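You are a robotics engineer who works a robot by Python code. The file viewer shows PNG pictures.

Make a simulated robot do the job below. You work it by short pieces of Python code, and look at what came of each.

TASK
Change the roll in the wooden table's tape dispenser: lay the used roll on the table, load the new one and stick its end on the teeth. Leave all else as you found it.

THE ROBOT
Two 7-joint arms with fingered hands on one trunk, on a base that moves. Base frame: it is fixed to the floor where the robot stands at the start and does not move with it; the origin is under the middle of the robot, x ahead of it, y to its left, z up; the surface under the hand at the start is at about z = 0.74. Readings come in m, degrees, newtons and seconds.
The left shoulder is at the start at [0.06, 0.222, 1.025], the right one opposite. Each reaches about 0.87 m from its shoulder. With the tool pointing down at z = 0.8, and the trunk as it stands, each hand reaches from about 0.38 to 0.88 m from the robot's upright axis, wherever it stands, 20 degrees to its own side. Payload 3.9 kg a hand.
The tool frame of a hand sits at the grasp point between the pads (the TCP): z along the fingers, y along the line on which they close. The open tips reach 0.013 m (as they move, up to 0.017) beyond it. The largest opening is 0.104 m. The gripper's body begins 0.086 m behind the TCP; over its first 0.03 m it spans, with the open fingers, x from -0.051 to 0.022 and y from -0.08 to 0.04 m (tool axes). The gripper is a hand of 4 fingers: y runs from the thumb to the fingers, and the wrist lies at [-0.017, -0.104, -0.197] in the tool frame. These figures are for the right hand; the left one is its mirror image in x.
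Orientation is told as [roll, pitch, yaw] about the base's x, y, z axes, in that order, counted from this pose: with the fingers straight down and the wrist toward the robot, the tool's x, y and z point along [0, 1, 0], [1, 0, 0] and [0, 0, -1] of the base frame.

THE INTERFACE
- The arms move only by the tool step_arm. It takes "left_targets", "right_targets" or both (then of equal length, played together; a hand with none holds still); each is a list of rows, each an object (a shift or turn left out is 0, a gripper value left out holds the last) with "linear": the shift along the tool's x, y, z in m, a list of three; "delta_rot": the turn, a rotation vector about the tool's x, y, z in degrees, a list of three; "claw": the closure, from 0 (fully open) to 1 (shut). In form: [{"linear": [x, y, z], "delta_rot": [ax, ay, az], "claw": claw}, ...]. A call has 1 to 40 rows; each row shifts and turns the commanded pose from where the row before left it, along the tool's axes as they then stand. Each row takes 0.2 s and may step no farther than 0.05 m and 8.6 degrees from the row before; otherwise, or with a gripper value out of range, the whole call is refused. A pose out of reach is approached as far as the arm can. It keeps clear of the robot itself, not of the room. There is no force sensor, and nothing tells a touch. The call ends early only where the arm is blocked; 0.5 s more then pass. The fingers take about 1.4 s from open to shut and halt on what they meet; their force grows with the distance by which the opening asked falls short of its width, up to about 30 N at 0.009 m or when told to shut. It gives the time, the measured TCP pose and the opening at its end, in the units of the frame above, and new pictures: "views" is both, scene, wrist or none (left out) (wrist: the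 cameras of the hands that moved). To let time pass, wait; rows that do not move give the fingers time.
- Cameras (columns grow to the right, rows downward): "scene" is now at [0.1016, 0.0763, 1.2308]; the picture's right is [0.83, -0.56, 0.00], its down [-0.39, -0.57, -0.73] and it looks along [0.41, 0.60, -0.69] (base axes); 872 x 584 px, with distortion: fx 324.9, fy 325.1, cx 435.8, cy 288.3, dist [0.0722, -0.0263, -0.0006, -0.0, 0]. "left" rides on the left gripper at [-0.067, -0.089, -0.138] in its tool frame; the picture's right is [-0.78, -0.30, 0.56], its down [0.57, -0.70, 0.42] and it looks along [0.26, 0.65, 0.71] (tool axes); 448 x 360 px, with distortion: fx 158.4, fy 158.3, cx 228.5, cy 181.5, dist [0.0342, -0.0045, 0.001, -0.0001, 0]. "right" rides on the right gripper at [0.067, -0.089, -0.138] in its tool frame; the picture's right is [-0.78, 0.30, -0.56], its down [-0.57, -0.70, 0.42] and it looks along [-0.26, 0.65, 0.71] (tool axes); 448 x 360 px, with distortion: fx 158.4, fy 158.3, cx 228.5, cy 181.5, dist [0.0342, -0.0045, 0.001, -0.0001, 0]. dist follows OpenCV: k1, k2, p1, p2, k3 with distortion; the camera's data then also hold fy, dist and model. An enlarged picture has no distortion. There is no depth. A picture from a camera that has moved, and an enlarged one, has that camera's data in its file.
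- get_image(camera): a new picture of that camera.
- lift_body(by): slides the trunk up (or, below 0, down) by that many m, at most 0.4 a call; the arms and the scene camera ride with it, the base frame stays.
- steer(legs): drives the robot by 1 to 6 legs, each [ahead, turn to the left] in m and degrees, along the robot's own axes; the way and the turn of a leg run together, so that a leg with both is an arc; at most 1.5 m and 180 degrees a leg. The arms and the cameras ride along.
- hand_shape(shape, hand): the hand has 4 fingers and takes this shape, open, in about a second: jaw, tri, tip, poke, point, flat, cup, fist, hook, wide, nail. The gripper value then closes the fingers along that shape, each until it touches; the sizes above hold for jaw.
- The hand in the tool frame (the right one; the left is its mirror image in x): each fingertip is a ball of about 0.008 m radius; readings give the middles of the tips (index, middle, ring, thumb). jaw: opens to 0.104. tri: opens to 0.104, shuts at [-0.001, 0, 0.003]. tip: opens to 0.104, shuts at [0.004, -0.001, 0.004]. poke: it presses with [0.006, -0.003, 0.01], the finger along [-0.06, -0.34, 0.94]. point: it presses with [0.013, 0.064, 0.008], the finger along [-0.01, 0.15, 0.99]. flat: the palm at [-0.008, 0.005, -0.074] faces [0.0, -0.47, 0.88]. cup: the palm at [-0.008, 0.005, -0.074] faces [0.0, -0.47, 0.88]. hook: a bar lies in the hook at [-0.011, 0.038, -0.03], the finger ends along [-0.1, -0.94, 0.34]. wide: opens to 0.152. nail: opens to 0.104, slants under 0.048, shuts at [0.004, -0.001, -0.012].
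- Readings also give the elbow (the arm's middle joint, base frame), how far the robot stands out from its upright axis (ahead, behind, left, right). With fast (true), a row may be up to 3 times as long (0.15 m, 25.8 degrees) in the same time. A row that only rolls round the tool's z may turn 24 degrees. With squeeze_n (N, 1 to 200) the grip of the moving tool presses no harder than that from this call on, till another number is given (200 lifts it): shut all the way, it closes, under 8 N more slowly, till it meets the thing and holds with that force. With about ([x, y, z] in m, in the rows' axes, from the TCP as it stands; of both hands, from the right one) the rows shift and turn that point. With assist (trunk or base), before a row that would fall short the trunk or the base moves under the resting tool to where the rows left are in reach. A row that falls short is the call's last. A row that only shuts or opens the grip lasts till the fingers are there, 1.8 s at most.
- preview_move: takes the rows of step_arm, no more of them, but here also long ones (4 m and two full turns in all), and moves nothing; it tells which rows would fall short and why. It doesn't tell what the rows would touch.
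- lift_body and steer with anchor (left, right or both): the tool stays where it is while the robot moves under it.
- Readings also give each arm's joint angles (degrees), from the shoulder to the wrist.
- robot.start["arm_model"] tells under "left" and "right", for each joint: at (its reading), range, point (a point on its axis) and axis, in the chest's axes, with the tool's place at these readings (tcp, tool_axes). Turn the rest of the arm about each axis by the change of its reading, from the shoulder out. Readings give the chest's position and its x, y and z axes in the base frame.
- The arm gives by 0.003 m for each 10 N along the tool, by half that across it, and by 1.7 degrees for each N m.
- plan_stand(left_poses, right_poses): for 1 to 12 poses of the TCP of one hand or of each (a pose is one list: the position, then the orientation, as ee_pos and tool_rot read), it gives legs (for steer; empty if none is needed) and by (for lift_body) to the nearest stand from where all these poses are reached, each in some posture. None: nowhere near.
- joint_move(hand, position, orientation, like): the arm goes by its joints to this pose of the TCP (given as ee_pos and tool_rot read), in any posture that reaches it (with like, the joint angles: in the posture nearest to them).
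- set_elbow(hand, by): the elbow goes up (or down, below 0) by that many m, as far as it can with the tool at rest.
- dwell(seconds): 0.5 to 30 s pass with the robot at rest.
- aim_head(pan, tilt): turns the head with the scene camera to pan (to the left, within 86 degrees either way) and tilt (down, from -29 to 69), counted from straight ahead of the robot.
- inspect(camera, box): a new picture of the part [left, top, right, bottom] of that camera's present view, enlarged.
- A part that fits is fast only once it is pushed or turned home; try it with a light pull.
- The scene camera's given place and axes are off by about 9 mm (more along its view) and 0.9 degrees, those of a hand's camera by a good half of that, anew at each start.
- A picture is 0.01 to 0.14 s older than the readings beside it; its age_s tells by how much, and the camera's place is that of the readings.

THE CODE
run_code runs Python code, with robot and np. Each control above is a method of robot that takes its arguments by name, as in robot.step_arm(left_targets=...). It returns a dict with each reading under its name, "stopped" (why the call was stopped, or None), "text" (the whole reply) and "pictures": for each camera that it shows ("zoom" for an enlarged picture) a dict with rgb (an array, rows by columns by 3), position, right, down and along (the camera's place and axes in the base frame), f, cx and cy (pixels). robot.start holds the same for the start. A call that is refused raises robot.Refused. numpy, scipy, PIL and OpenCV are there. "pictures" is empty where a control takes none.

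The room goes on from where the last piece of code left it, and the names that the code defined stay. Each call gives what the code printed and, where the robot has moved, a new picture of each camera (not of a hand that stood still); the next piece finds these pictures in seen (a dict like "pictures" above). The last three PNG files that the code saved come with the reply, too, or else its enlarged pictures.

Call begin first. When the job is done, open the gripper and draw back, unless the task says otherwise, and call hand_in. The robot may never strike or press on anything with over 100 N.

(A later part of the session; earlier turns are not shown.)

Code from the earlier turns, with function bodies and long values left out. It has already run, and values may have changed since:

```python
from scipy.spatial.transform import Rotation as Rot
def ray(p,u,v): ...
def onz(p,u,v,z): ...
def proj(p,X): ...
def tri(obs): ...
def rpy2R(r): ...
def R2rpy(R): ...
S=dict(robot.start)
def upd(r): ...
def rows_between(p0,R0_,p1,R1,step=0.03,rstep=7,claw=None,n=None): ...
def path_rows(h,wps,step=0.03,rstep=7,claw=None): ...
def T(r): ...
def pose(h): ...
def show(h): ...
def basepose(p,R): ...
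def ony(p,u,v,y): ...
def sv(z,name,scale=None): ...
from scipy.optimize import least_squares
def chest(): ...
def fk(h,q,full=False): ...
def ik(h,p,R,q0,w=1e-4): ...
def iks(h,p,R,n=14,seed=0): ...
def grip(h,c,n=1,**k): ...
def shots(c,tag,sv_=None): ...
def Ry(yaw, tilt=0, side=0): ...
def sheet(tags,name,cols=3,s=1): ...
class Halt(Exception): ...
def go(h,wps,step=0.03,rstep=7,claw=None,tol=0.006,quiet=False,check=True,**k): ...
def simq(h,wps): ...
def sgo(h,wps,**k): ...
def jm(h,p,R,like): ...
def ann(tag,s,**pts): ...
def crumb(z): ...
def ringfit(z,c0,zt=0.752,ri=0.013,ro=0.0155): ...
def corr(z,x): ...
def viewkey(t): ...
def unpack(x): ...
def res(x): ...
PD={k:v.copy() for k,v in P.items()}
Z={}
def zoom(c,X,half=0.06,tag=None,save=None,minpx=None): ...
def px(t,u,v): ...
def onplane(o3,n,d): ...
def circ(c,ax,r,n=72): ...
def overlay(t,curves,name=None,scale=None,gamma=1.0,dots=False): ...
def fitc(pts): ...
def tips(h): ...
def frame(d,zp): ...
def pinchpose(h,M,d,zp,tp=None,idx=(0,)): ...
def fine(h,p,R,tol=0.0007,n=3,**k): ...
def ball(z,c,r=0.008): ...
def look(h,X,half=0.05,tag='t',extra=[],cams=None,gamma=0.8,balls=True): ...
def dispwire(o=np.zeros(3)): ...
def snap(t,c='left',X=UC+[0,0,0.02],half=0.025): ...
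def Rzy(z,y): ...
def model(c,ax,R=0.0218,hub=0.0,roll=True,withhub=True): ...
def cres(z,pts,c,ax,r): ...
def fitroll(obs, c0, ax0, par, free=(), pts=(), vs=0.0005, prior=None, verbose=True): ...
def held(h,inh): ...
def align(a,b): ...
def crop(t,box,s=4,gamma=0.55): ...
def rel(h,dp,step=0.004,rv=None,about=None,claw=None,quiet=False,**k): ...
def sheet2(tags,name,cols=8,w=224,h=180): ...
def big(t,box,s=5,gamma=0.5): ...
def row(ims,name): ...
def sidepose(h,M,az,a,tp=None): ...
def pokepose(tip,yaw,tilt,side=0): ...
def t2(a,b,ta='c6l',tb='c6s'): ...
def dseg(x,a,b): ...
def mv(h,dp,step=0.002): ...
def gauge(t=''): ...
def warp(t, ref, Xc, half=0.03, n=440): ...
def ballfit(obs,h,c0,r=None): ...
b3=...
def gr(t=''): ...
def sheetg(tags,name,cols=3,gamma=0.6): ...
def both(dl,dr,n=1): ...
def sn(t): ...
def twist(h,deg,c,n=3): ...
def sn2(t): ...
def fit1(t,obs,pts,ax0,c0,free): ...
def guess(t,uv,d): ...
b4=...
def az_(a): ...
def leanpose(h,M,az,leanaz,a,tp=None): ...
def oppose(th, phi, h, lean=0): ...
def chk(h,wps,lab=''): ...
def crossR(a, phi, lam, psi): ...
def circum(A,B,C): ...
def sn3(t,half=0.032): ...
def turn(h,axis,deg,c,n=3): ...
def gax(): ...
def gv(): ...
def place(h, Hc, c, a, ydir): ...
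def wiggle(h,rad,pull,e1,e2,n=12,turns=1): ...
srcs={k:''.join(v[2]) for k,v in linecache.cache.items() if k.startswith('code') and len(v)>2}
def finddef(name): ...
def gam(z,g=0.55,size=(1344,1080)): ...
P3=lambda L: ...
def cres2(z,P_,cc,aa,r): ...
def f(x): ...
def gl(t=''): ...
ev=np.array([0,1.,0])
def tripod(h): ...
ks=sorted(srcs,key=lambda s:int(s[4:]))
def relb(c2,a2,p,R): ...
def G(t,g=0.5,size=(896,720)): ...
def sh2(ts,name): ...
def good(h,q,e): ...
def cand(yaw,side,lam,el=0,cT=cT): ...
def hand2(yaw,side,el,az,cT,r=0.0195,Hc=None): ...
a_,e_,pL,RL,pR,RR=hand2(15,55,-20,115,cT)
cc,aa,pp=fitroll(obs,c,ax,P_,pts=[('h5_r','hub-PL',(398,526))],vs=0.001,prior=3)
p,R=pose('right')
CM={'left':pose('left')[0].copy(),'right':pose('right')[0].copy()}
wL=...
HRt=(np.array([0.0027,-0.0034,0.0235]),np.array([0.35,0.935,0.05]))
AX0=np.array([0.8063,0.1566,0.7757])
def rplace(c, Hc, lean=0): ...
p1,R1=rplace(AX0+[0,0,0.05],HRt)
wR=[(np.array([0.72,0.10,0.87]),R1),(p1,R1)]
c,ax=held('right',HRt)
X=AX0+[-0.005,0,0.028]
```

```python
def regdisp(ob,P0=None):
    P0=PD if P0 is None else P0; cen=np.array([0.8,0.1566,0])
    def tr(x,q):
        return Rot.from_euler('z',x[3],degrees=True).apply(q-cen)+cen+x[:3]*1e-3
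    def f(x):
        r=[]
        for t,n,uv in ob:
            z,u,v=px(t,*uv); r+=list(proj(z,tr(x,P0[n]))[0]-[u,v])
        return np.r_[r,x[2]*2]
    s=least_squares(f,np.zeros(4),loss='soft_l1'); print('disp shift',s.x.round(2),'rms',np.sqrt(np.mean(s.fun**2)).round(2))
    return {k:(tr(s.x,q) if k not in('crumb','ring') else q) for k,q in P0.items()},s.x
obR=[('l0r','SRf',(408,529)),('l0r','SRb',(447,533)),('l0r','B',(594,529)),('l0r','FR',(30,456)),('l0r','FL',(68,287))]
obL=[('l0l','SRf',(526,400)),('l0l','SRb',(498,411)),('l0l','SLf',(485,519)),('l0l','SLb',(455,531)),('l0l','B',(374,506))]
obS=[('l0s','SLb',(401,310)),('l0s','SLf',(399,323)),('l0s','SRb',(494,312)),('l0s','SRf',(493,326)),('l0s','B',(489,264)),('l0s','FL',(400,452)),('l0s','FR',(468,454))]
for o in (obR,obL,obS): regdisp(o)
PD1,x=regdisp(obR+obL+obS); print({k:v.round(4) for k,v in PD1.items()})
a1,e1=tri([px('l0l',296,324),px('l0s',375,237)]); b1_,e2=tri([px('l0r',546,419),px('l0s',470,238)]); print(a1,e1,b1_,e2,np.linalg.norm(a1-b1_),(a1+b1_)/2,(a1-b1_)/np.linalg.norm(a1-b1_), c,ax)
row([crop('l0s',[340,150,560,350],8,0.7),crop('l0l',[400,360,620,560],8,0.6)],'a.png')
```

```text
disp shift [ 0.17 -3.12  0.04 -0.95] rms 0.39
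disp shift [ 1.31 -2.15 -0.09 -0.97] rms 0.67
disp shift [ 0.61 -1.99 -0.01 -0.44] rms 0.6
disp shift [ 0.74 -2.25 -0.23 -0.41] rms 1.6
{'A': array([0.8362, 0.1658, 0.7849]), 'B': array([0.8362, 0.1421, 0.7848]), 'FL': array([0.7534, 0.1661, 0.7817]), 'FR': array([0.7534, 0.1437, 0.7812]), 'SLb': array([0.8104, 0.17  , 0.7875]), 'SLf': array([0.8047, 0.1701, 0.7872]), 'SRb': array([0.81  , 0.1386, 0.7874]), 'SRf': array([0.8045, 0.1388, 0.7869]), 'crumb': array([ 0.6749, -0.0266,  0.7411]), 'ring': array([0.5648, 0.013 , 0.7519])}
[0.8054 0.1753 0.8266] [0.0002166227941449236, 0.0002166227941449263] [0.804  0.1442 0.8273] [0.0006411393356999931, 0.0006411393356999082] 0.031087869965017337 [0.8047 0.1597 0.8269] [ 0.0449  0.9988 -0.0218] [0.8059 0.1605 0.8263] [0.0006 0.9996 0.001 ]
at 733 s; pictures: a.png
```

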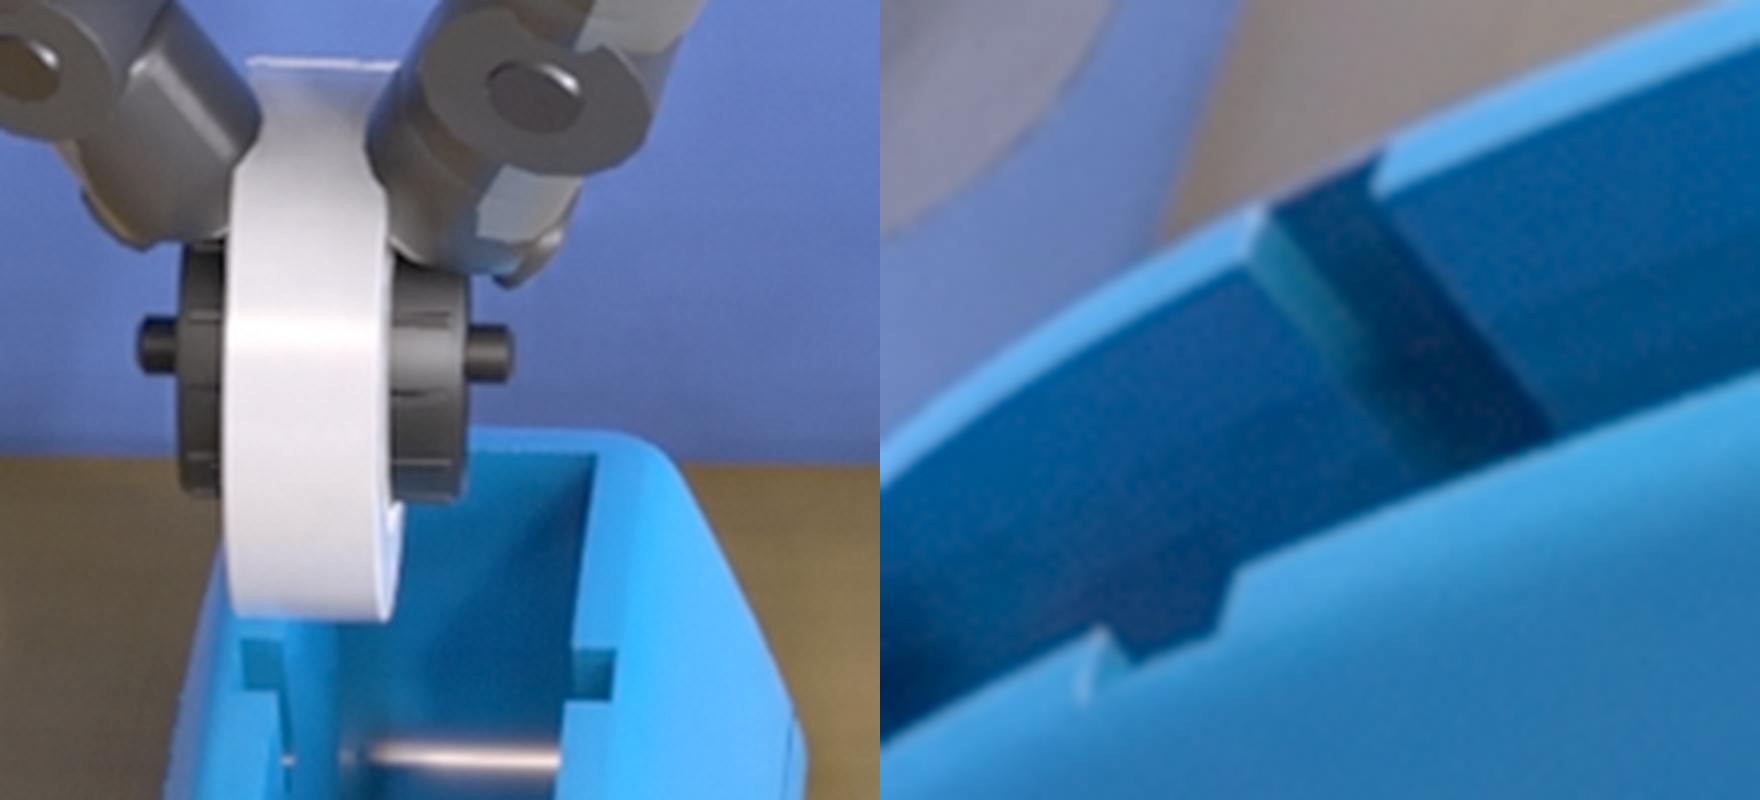

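```python
PD=PD1; AX0=np.array([0.8074,0.1544,0.7757])
p,R=pose('right'); hc=(a1+b1_)/2
rel('right',[0.0027,-0.0053,0],step=0.004,rv=[0.5,0,1.5],about=hc); rel('right',[0,0,-0.0235],step=0.005)
def dview(tag,half=0.03):
    X=AX0+[0,0,0.018]
    zoom('scene',X,half*0.8,tag+'s',minpx=12); zoom('left',X,half,tag+'l',minpx=20); zoom('right',X,half,tag+'r',minpx=20)
    overlay(tag+'s',[],'a.png',gamma=0.7); overlay(tag+'l',[],'b.png',gamma=0.55); overlay(tag+'r',[],'c.png',gamma=0.6)
dview('l1')
```

```text
right pos [0.8132 0.1538 0.8481] rpy [ 1.4 -3.1 70.8] gap 0.0084 q [71.2, 23.7, -60.6, 63.3, 89.4, -54.5, -25.9] elbow [ 0.5109 -0.1657  1.0599] t 733.6
right pos [0.8134 0.1533 0.825 ] rpy [ 1.4 -3.1 70.8] gap 0.0084 q [70.5, 22.7, -62.7, 61.2, 90.6, -52.1, -27.9] elbow [ 0.5105 -0.1635  1.0541] t 735.2
at 735 s; pictures: scene, right, a.png, b.png, c.png
```

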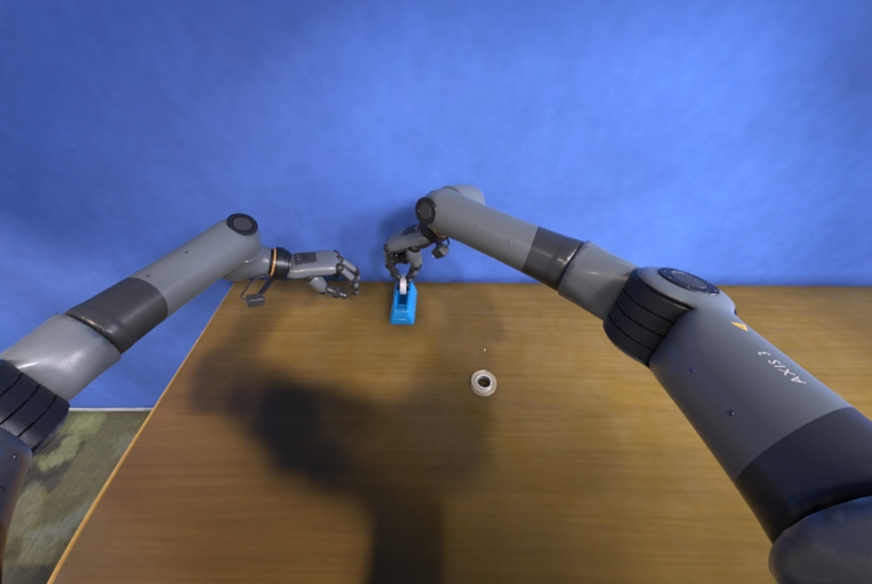

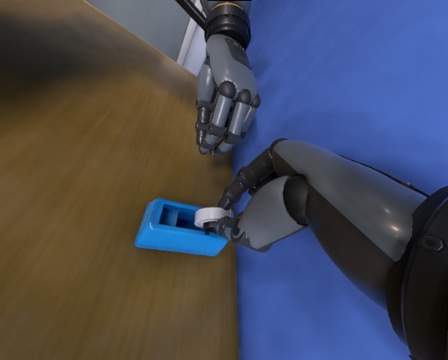

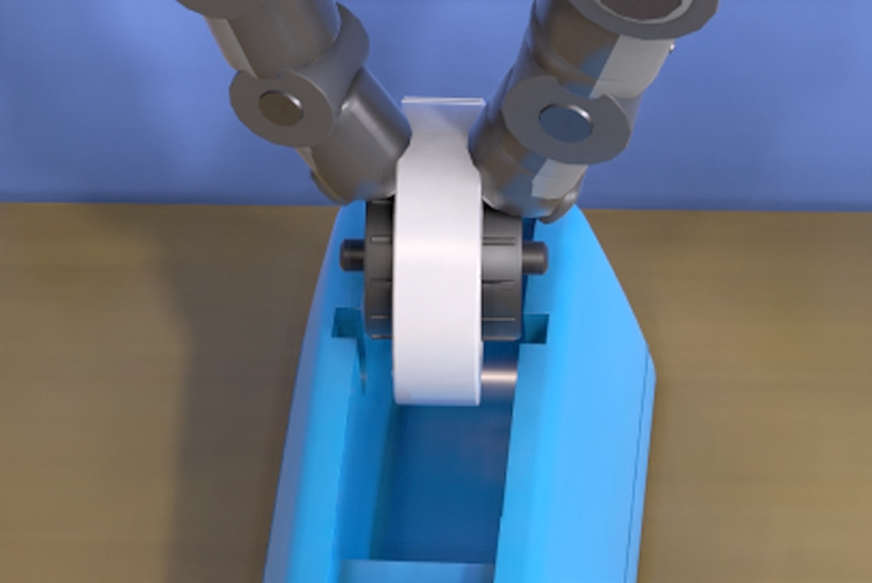

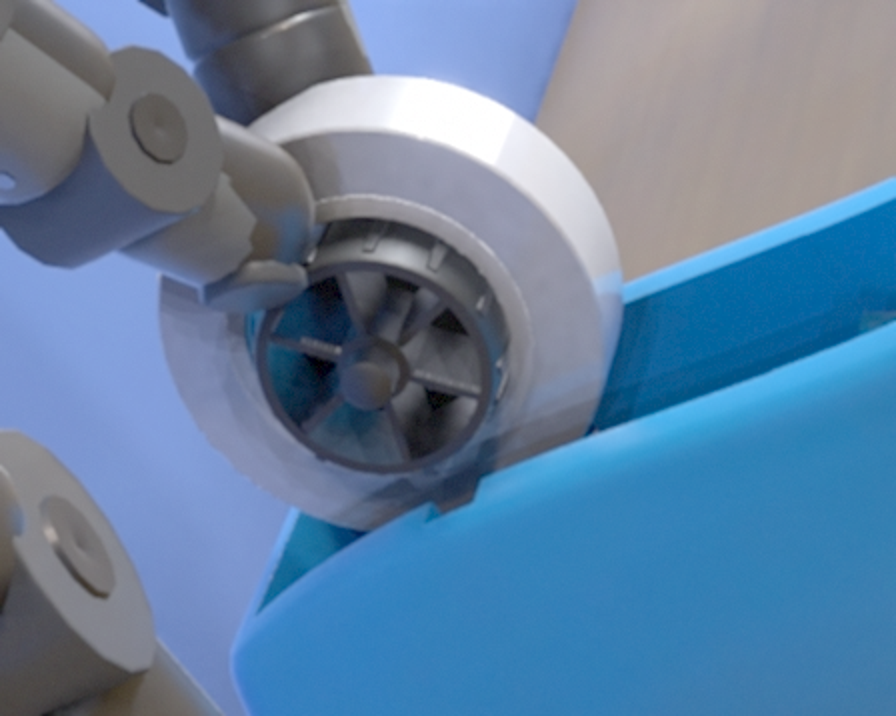

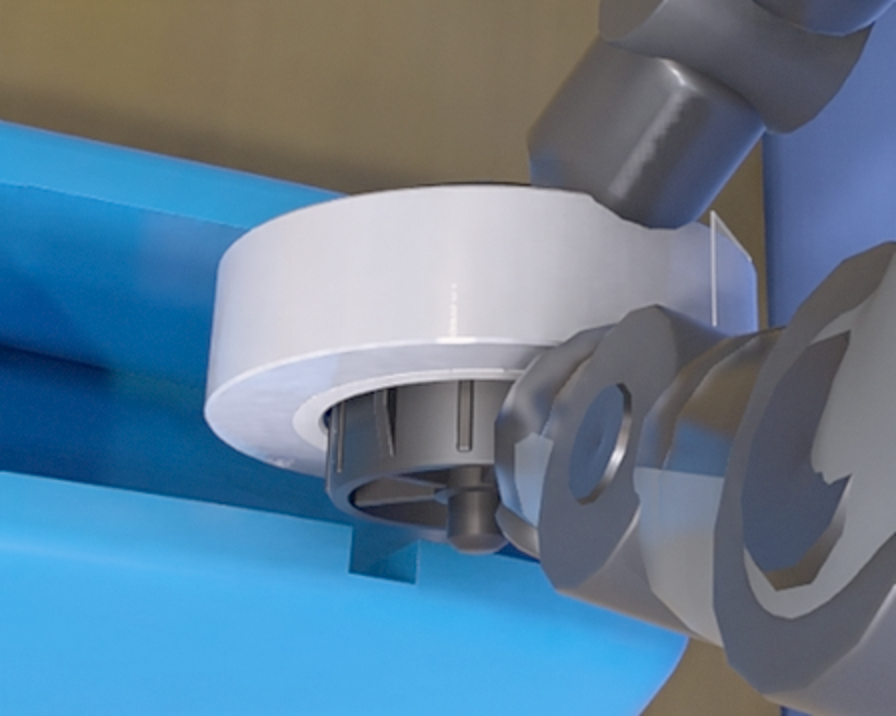

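```python
def relpins(tag,sc,lc,rc):
    # sc: dict with pins 'L','R' and slot corners ; lc, rc likewise
    def off(t,dct):
        e=[np.array(px(t,*uv)[1:])-proj(Z[t],PD[k])[0] for k,uv in dct.items() if k in PD]; return np.mean(e,0)
    def P(t,dct,k,only=None):
        z,u,v=px(t,*dct[k]); o=off(t,{n:q for n,q in dct.items() if only is None or n.startswith(only)}); return (z,u-o[0],v-o[1])
    A,ea=tri([P(tag+'s',sc,'L'),P(tag+'l',lc,'L')]); B,eb=tri([P(tag+'s',sc,'R'),P(tag+'r',rc,'R')])
    mL=(PD['SLf']+PD['SLb'])/2; mR=(PD['SRf']+PD['SRb'])/2
    print('left pin',((A-mL)*1e3).round(1),'right pin',((B-mR)*1e3).round(1),'mid',(((A+B)-(mL+mR))*500).round(1),'err',np.round(ea[0]*1e3,1),np.round(eb[0]*1e3,1),'len',round(np.linalg.norm(A-B)*1e3,1)); return A,B
A,B=relpins('l1',dict(L=(340,255),R=(548,258),SLb=(334,308),SLf=(331,337),SRb=(549,315),SRf=(547,344)),dict(L=(365,385),SLf=(473,503),SLb=(425,525)),dict(R=(475,542),SRf=(349,572),SRb=(416,583)))
```

```text
left pin [-0.8 -2.  15. ] right pin [ 0.7 -0.6 14.2] mid [-0.  -1.3 14.6] err 0.1 0.2 len 30.0
at 735 s; pictures: none, as the robot has not moved
```

```python
rel('right',[0,0.0012,0],step=0.002,rv=[-0.7,0,-1.2],about=(A+B)/2)
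CM['right']=pose('right')[0].copy()
def grr(t=''): print(t,'give',np.round((CM['right']-pose('right')[0])*1e3,1),pose('right')[0],'gap',S['right_finger_gap'])
mv('right',[0,0,-0.005],0.0015); grr(); mv('right',[0,0,-0.005],0.0015); grr()
dview('l2')
```

```text
right pos [0.8133 0.1539 0.8266] rpy [ 1.2 -2.1 69.8] gap 0.0084 q [71.0, 22.7, -63.6, 61.7, 89.3, -52.0, -25.4] elbow [ 0.5122 -0.1604  1.0573] t 735.6
 give [ 0.7 -0.8  2.1] [0.8126 0.1546 0.8195] gap 0.0084
 give [-1.8 -0.6  2.1] [0.8151 0.1545 0.8145] gap 0.0084
at 738 s; pictures: scene, right, a.png, b.png, c.png
```

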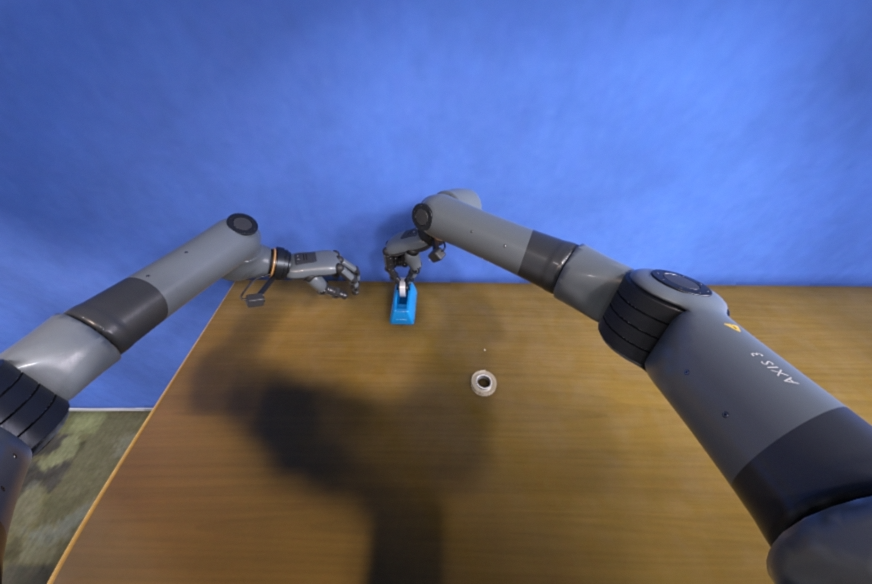

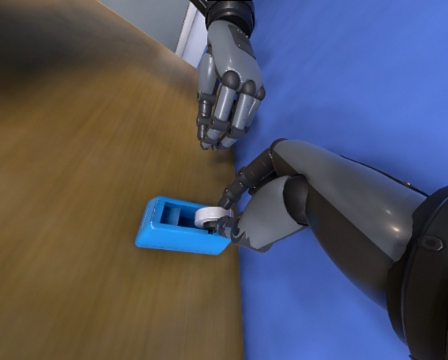

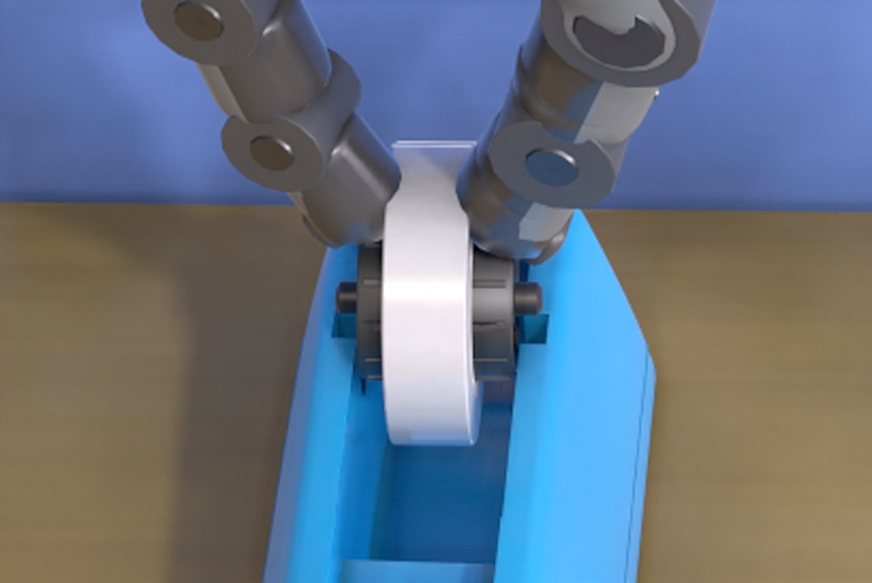

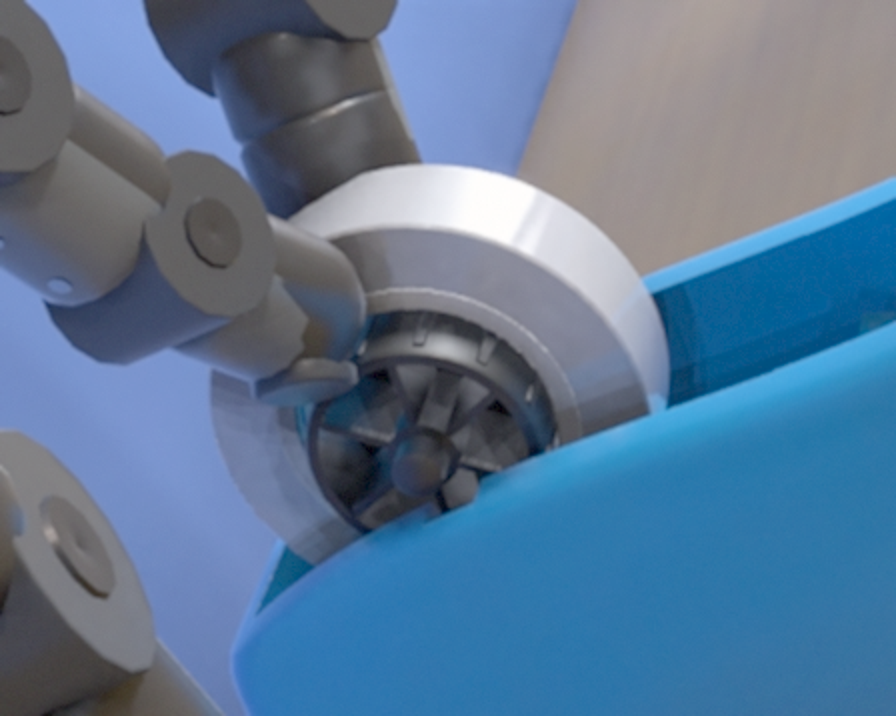

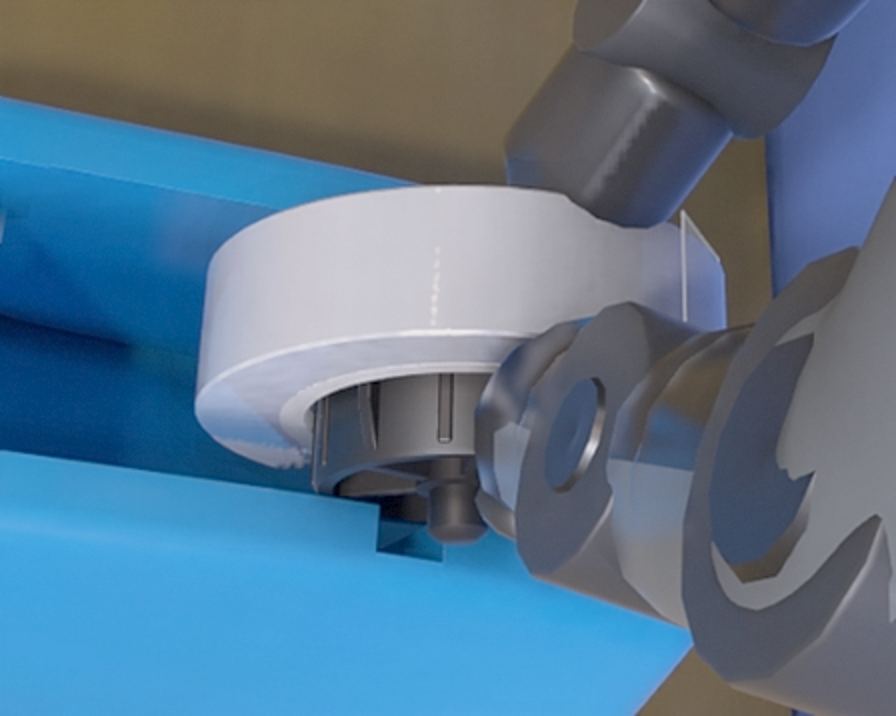

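```python
A,B=relpins('l2',dict(L=(336,297),R=(543,298),SLb=(334,308),SLf=(331,337),SRb=(549,315),SRf=(547,344)),dict(L=(418,471),SLf=(473,503),SLb=(425,525)),dict(R=(455,530),SRf=(376,551),SRb=(442,562)))
m=((A+B)-(PD['SLf']+PD['SLb']+PD['SRf']+PD['SRb'])/2)/2
CM['right']=pose('right')[0].copy()
mv('right',[-m[0],-m[1]*0.5,0]); mv('right',[0,0,-0.004],0.0012); grr(); mv('right',[0,0,-0.004],0.0012); grr()
dview('l3')
```

```text
left pin [ 0.1 -0.7  5.3] right pin [0.8 0.6 5.8] mid [ 0.4 -0.   5.6] err 0.1 0.4 len 30.0
 give [ 0.3  0.2 -1.7] [0.8144 0.1543 0.8122] gap 0.0085
 give [ 1.  -1.4 -1.3] [0.8137 0.1559 0.8078] gap 0.0085
at 741 s; pictures: scene, right, a.png, b.png, c.png
```

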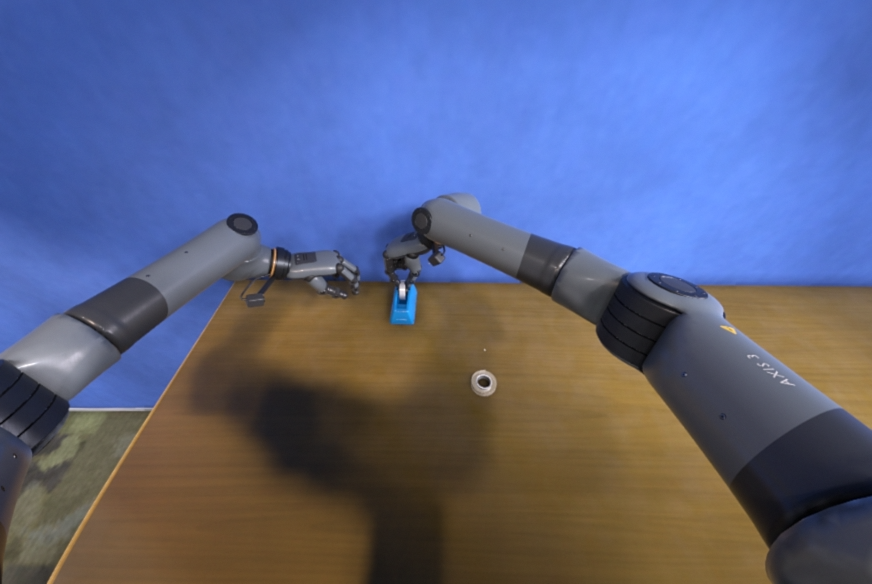

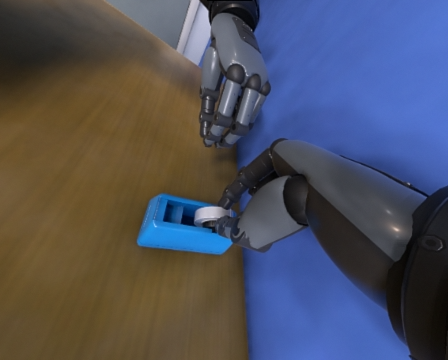

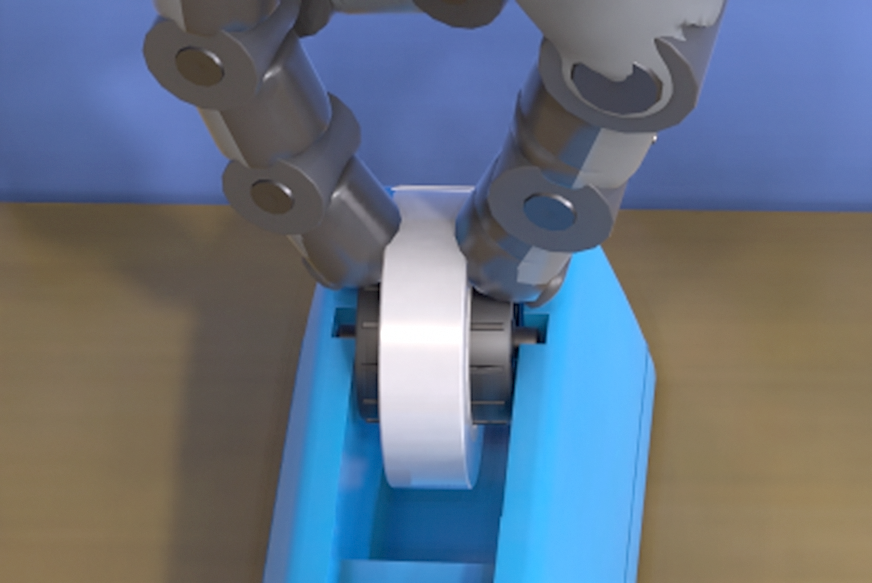

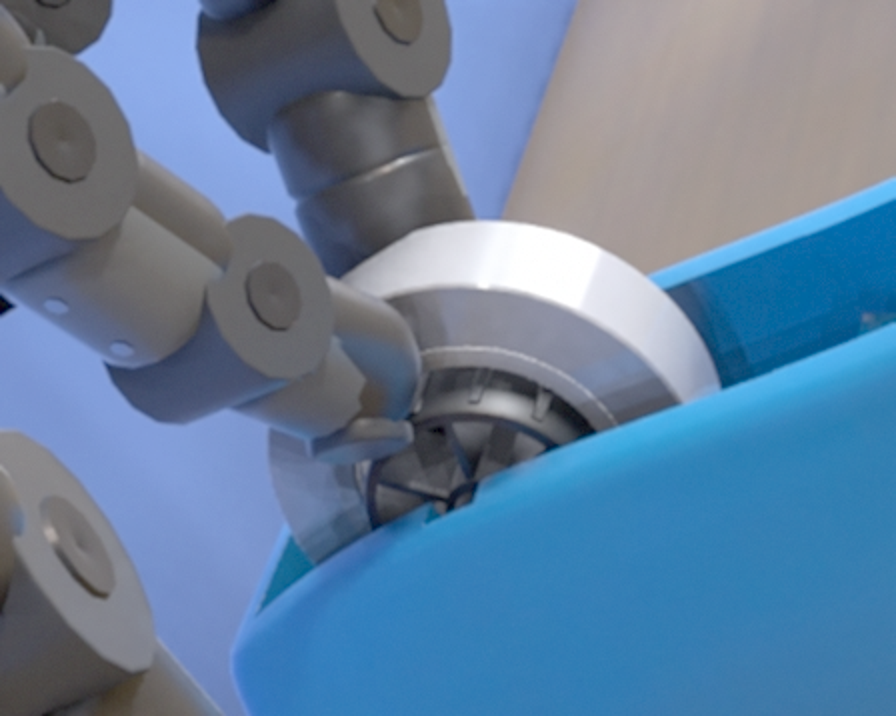

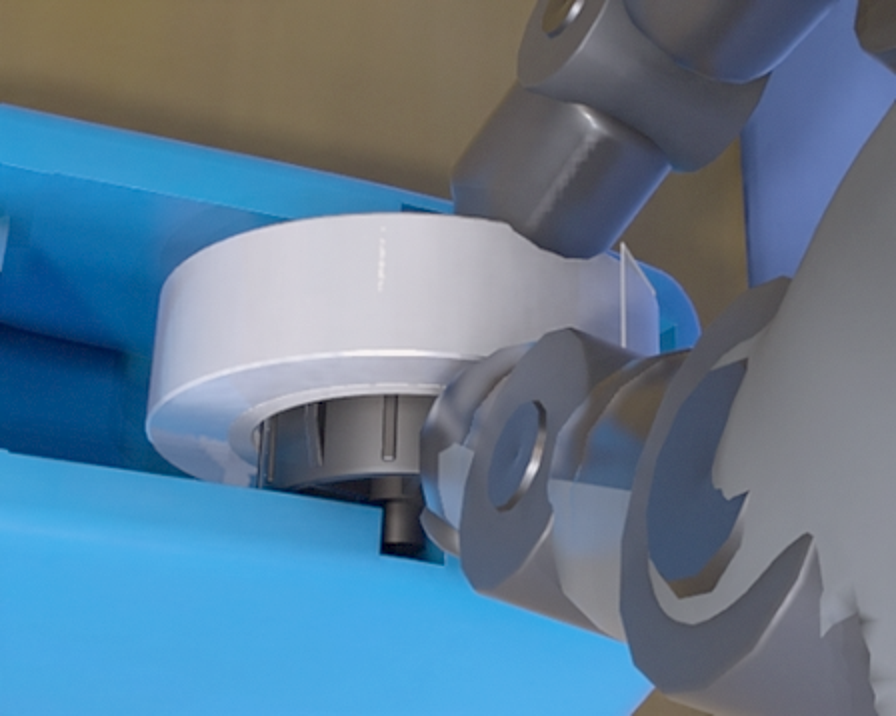

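```python
mv('right',[0,0,-0.0065],0.0015); grr()
grip('right',0.80,1,squeeze_n=10); rel('right',[0,0,0.045],step=0.008)
print(b3,b4)
r=upd(robot.hand_shape(shape='poke',hand='right')); S['right_shape']='poke'; print(S['right_fingertips'],S['right_finger_gap'])
dview('l4')
```

```text
give [ 2.5 -0.6 -2.3] [0.8122 0.1551 0.8023] gap 0.0081
right pos [0.8119 0.1568 0.8461] rpy [ 1.2 -2.1 69.8] gap 0.021 q [71.7, 23.7, -62.1, 63.8, 88.4, -53.9, -23.5] elbow [ 0.5095 -0.1641  1.0617] t 745.1
[ 0.007  -0.0002  0.0025] [0.0068 0.0001 0.0035]
[[0.0058, -0.0052, 0.0014], [-0.012, -0.0026, -0.0429], [-0.0303, -0.007, -0.0468], [0.0182, 0.0023, -0.0338]] 0.0
at 747 s; pictures: scene, right, a.png, b.png, c.png
```

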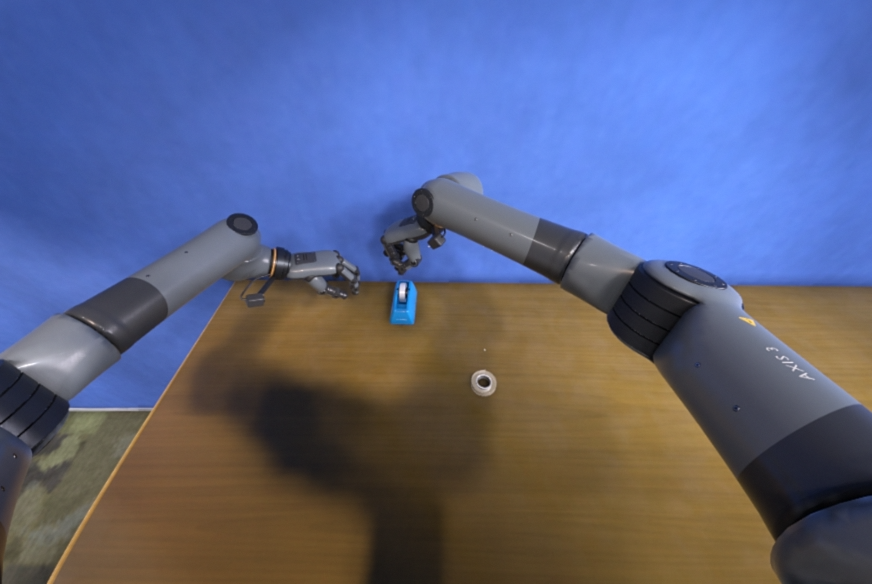

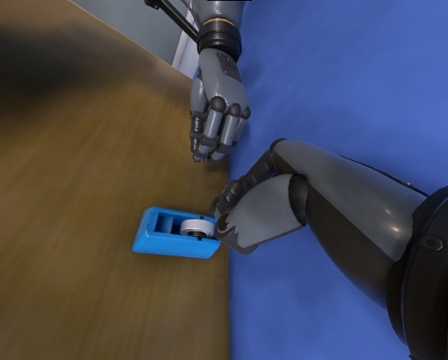

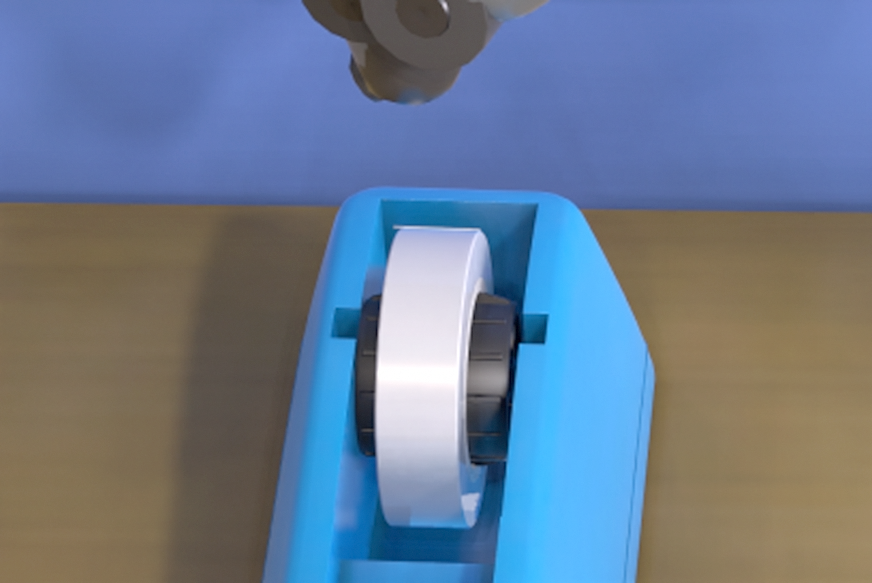

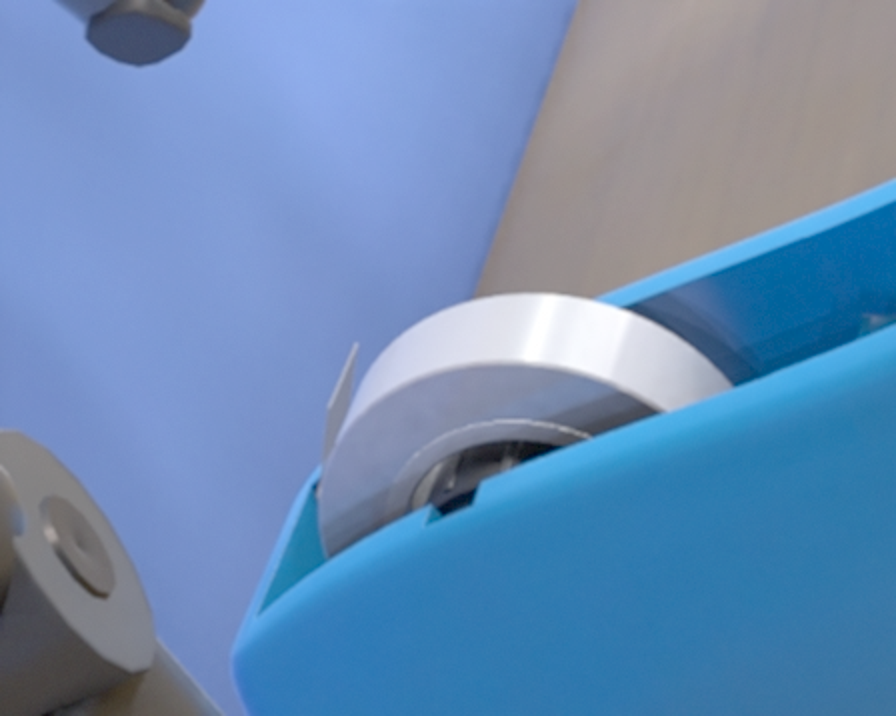

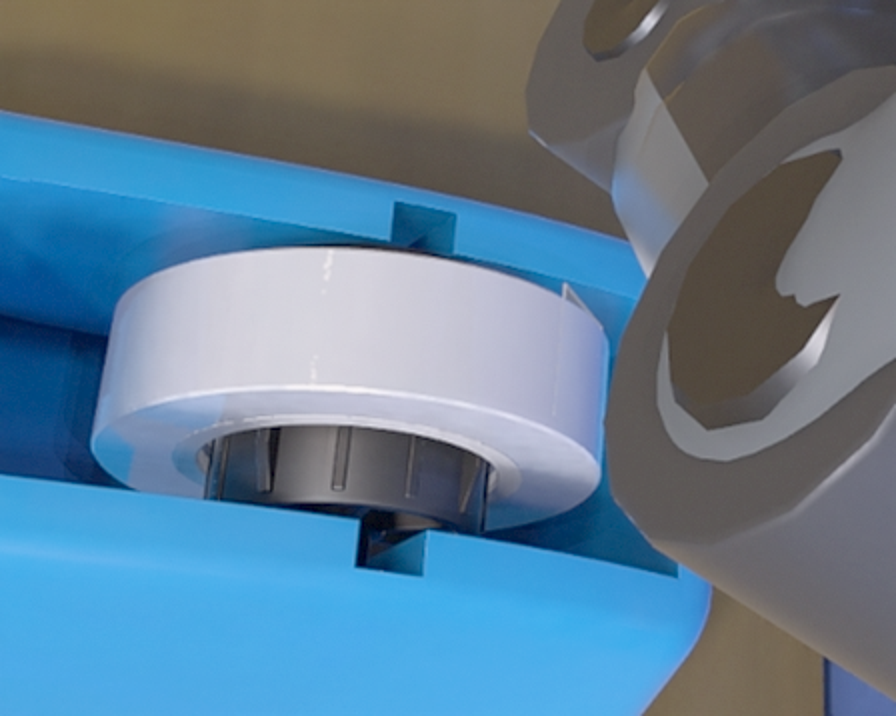

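```python
print(R2rpy(Z['o3r']['R'][1]),Z['o3r']['tipsR'],Z['o0r']['tipsR'])
def angle_of(t,u,v,vv):
    o,dd=ray(*px(t,u,v)); q=o+dd*(vv-o[1])/dd[1]; w_=q-AX0; return round(np.degrees(np.arctan2(w_[0],w_[2])),1),round(np.hypot(w_[0],w_[2])*1e3,1)
for uv in ((264,490),(338,488),(411,497),(465,512)): print(angle_of('l4r',*uv,0.1544-0.0105))
print('tab tip',angle_of('l4l',357,343,0.1544+0.001-0.006))
for k_ in ks:
    if "'poke'" in srcs[k_]: print(k_,[l for l in srcs[k_].split('\n') if 'poke' in l])
```

```text
[ -5.1 -30.7  66.2] [[0.0071, 0.0008, 0.0033], [-0.0119, -0.0031, -0.0452], [-0.0297, -0.0073, -0.0541], [0.007, -0.0042, -0.0393]] [[0.0072, -0.0002, 0.0023], [-0.0119, -0.0031, -0.0452], [-0.0297, -0.0073, -0.0541], [0.007, -0.0042, -0.0393]]
(np.float64(-46.1), np.float64(19.0))
(np.float64(-27.8), np.float64(18.9))
(np.float64(-8.5), np.float64(17.3))
(np.float64(13.0), np.float64(15.3))
tab tip (np.float64(20.8), np.float64(25.4))
code84 ["upd(robot.hand_shape(shape='poke',hand='right')); print(S['right_finger_gap'],S['right_fingertips'])"]
at 747 s; pictures: none, as the robot has not moved
```

```python
def angle_cyl(t,u,v,r,sh=(0,0)):
    z,uu,vv=px(t,u,v); o,dd=ray(z,uu-sh[0],vv-sh[1]); w_=o-AX0; A_=dd[0]**2+dd[2]**2; B_=2*(w_[0]*dd[0]+w_[2]*dd[2]); C_=w_[0]**2+w_[2]**2-r*r; D_=B_*B_-4*A_*C_
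    tt=(-B_-np.sqrt(max(D_,0)))/(2*A_); q=w_+tt*dd; return round(float(np.degrees(np.arctan2(q[0],q[2]))),1),round(float(q[1]*1e3),1)
sh=np.mean([np.array(px('l4r',*uv)[1:])-proj(Z['l4r'],PD[k_])[0] for k_,uv in (('SRf',(355,568)),('SRb',(423,576)),('SLf',(394,201)),('SLb',(457,212)))],0); print(sh)
for uv in ((264,490),(338,488),(411,497),(465,512)): print(angle_cyl('l4r',*uv,0.0118,sh))
grip('right',1.0,1,squeeze_n=30); print(S['right_fingertips'])
def arc(phi,r): return AX0+np.array([r*np.sin(np.radians(phi)),0.001,r*np.cos(np.radians(phi))])
p1,R1=pokepose(arc(-35,0.037),66,28,0); print(p1,R2rpy(R1)); chk('right',[(p1+[0,0,0.02],R1),(p1,R1)])
```

```text
[-6.1931 -4.2963]
(-57.4, -9.3)
(-25.8, -9.4)
(5.0, -9.6)
(38.3, -9.6)
[[0.0063, -0.0111, -0.0018], [-0.011, -0.0029, -0.045], [-0.03, -0.0073, -0.0546], [0.0172, 0.0, -0.0343]]
[0.7963 0.1626 0.8096] [  0. -28.  66.]
 right [ 51.  31. -55.  80.  88. -28. -32.] err 0.0 elb [ 0.46 -0.23  0.98] maxflex 83.0 min|q6| 28.0
at 747 s; pictures: scene
```

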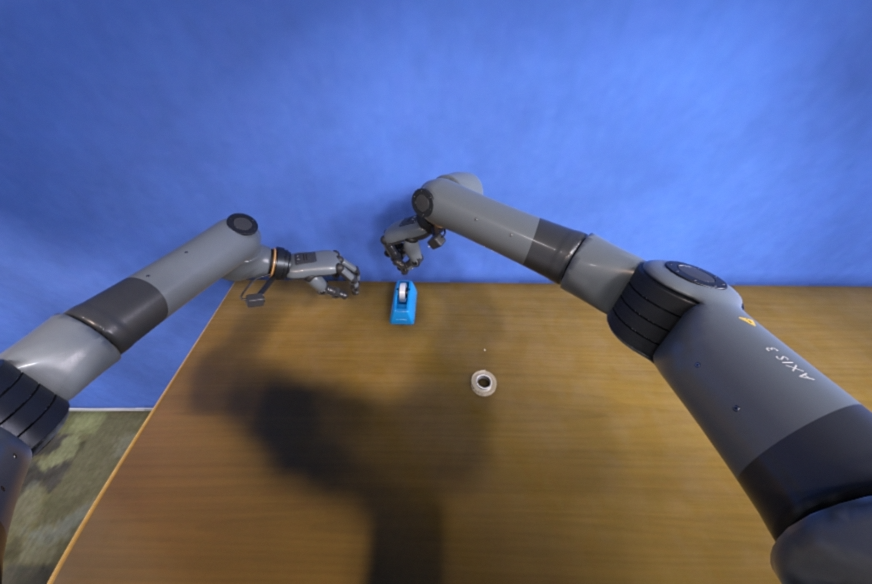

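```python
grip('right',0.0,1,squeeze_n=30); print(S['right_fingertips'])
p1,R1=pokepose(arc(-30,0.035),66,28,0)
go('right',[(p1+[0,0,0.02],R1),(p1+[0,0,0.004],R1)],step=0.01); fine('right',p1,R1,step=0.003); print(tips('right')[0],arc(-30,0.035))
X=AX0+[0,0,0.02]
for cm,nm in (('right','a.png'),('left','b.png'),('scene','c.png')):
    z=zoom(cm,X,0.03,'m0'+cm[0],minpx=16); overlay(z,model(AX0+[0,0.001,0],ev,0.0222,-0.001)[:2]+dispwire()+[(ball(z,tips('right')[0],0.0073),(255,255,0))],nm,gamma=0.7)
```

```text
[[0.006, -0.012, -0.0019], [-0.011, -0.0029, -0.045], [-0.03, -0.0073, -0.0546], [0.017, -0.0005, -0.034]]
right pos [0.8004 0.164  0.8155] rpy [  0.  -28.2  65.6] gap 0.0 q [52.4, 30.9, -55.9, 79.8, 88.5, -27.4, -31.8] elbow [ 0.4639 -0.2271  0.9888] t 754.9
right pos [0.8001 0.1633 0.8107] rpy [ -0.1 -28.2  66.2] gap 0.0 q [52.2, 30.1, -55.4, 78.6, 90.1, -28.0, -34.4] elbow [ 0.4664 -0.2246  0.9879] t 757.2
[0.79   0.1552 0.8067] [0.7899 0.1554 0.806 ]
at 757 s; pictures: scene, right, a.png, b.png, c.png
```

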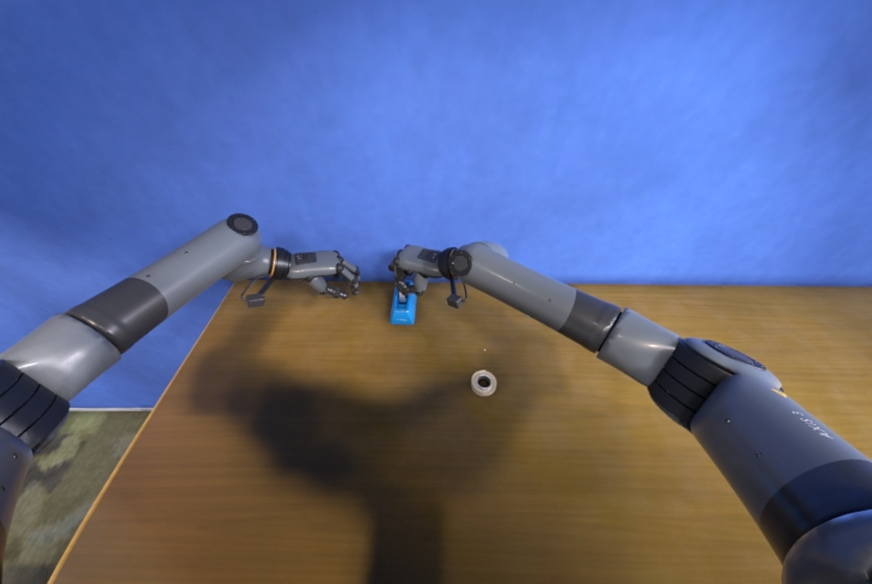

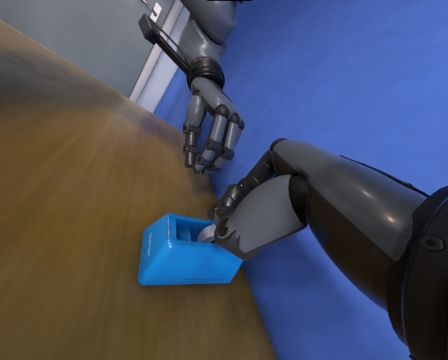

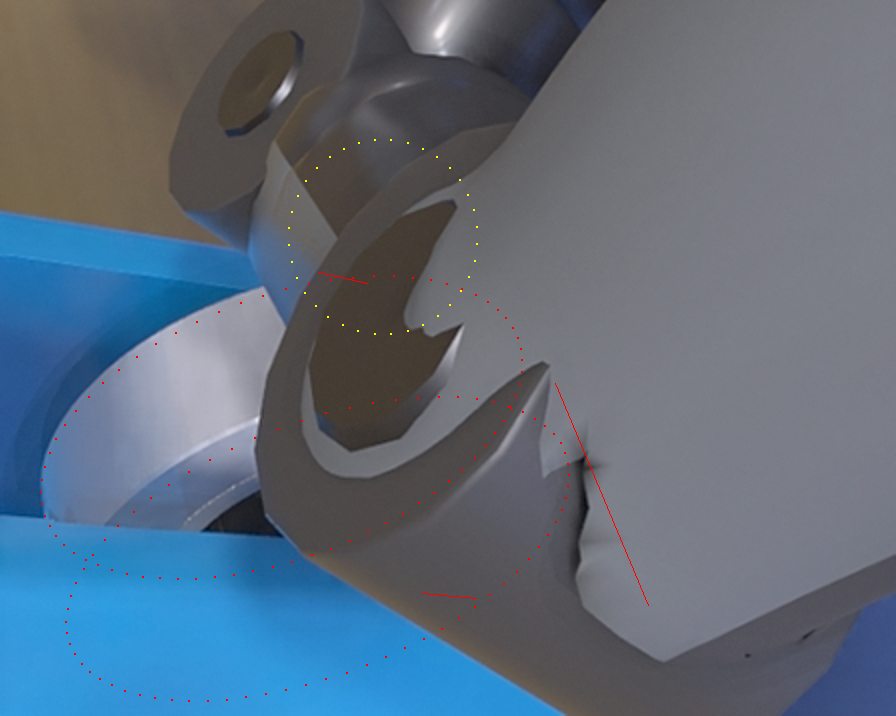

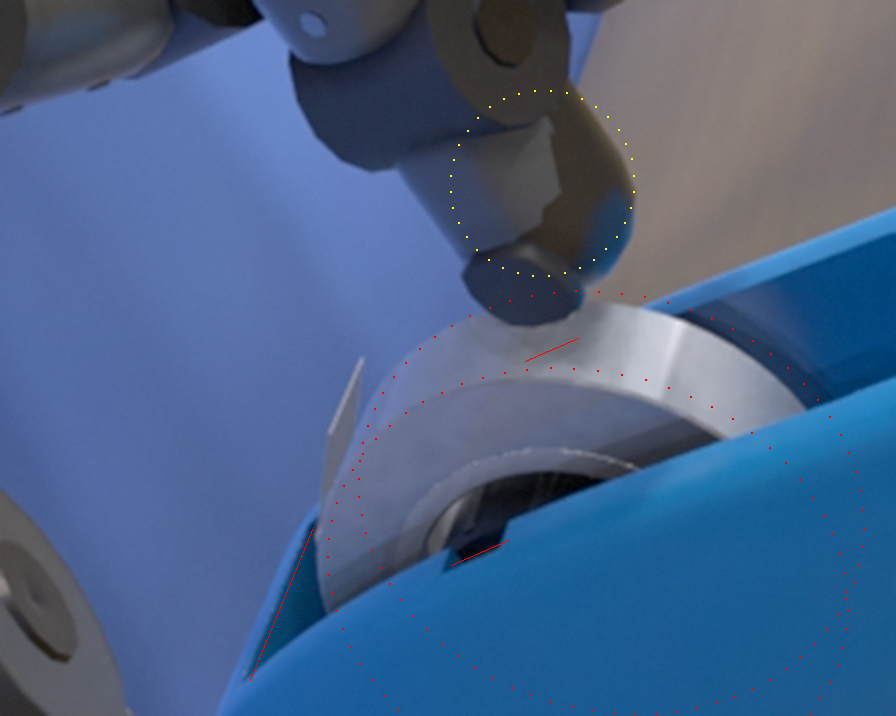

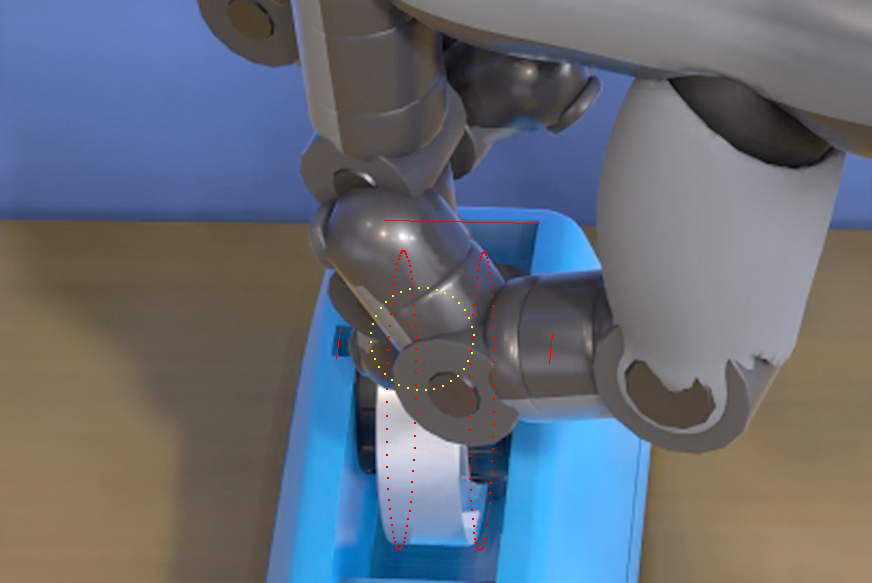

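```python
show('right'); show('left')
```

```text
right pos [0.8001 0.1633 0.8107] rpy [ -0.1 -28.2  66.2] gap 0.0 q [52.2, 30.1, -55.4, 78.6, 90.1, -28.0, -34.4] elbow [ 0.4664 -0.2246  0.9879] t 757.2
left pos [0.7892 0.2751 0.7962] rpy [ -0.1 -24.7 -69.5] gap 0.0097 q [43.1, 52.7, -41.2, 71.8, 123.8, -54.5, -72.4] elbow [0.406  0.5002 1.0156] t 757.2
at 757 s; pictures: none, as the robot has not moved
```

```python
def lv(tag,half=0.03):
    zoom('left',AX0+[0,0,0.012],half,tag+'l',minpx=20); zoom('scene',AX0+[0,0,0.012],half,tag+'s',minpx=14)
lv('sp0')
def tipgo(X_,step=0.003,yaw=66,tilt=28,side=0):
    p,R=pokepose(X_,yaw,tilt,side); go('right',[(p,R)],step=step,check=False,quiet=True,tol=0.03)
tipgo(arc(-30,0.0295),0.002)
print(tips('right')[0]-AX0)
lv('sp1')
sh2(['sp0l','sp1l'],'a.png')
overlay('sp1s',[],'b.png',gamma=0.7)
```

```text
[-0.0158  0.0016  0.0274]
at 759 s; pictures: scene, right, a.png, b.png
```

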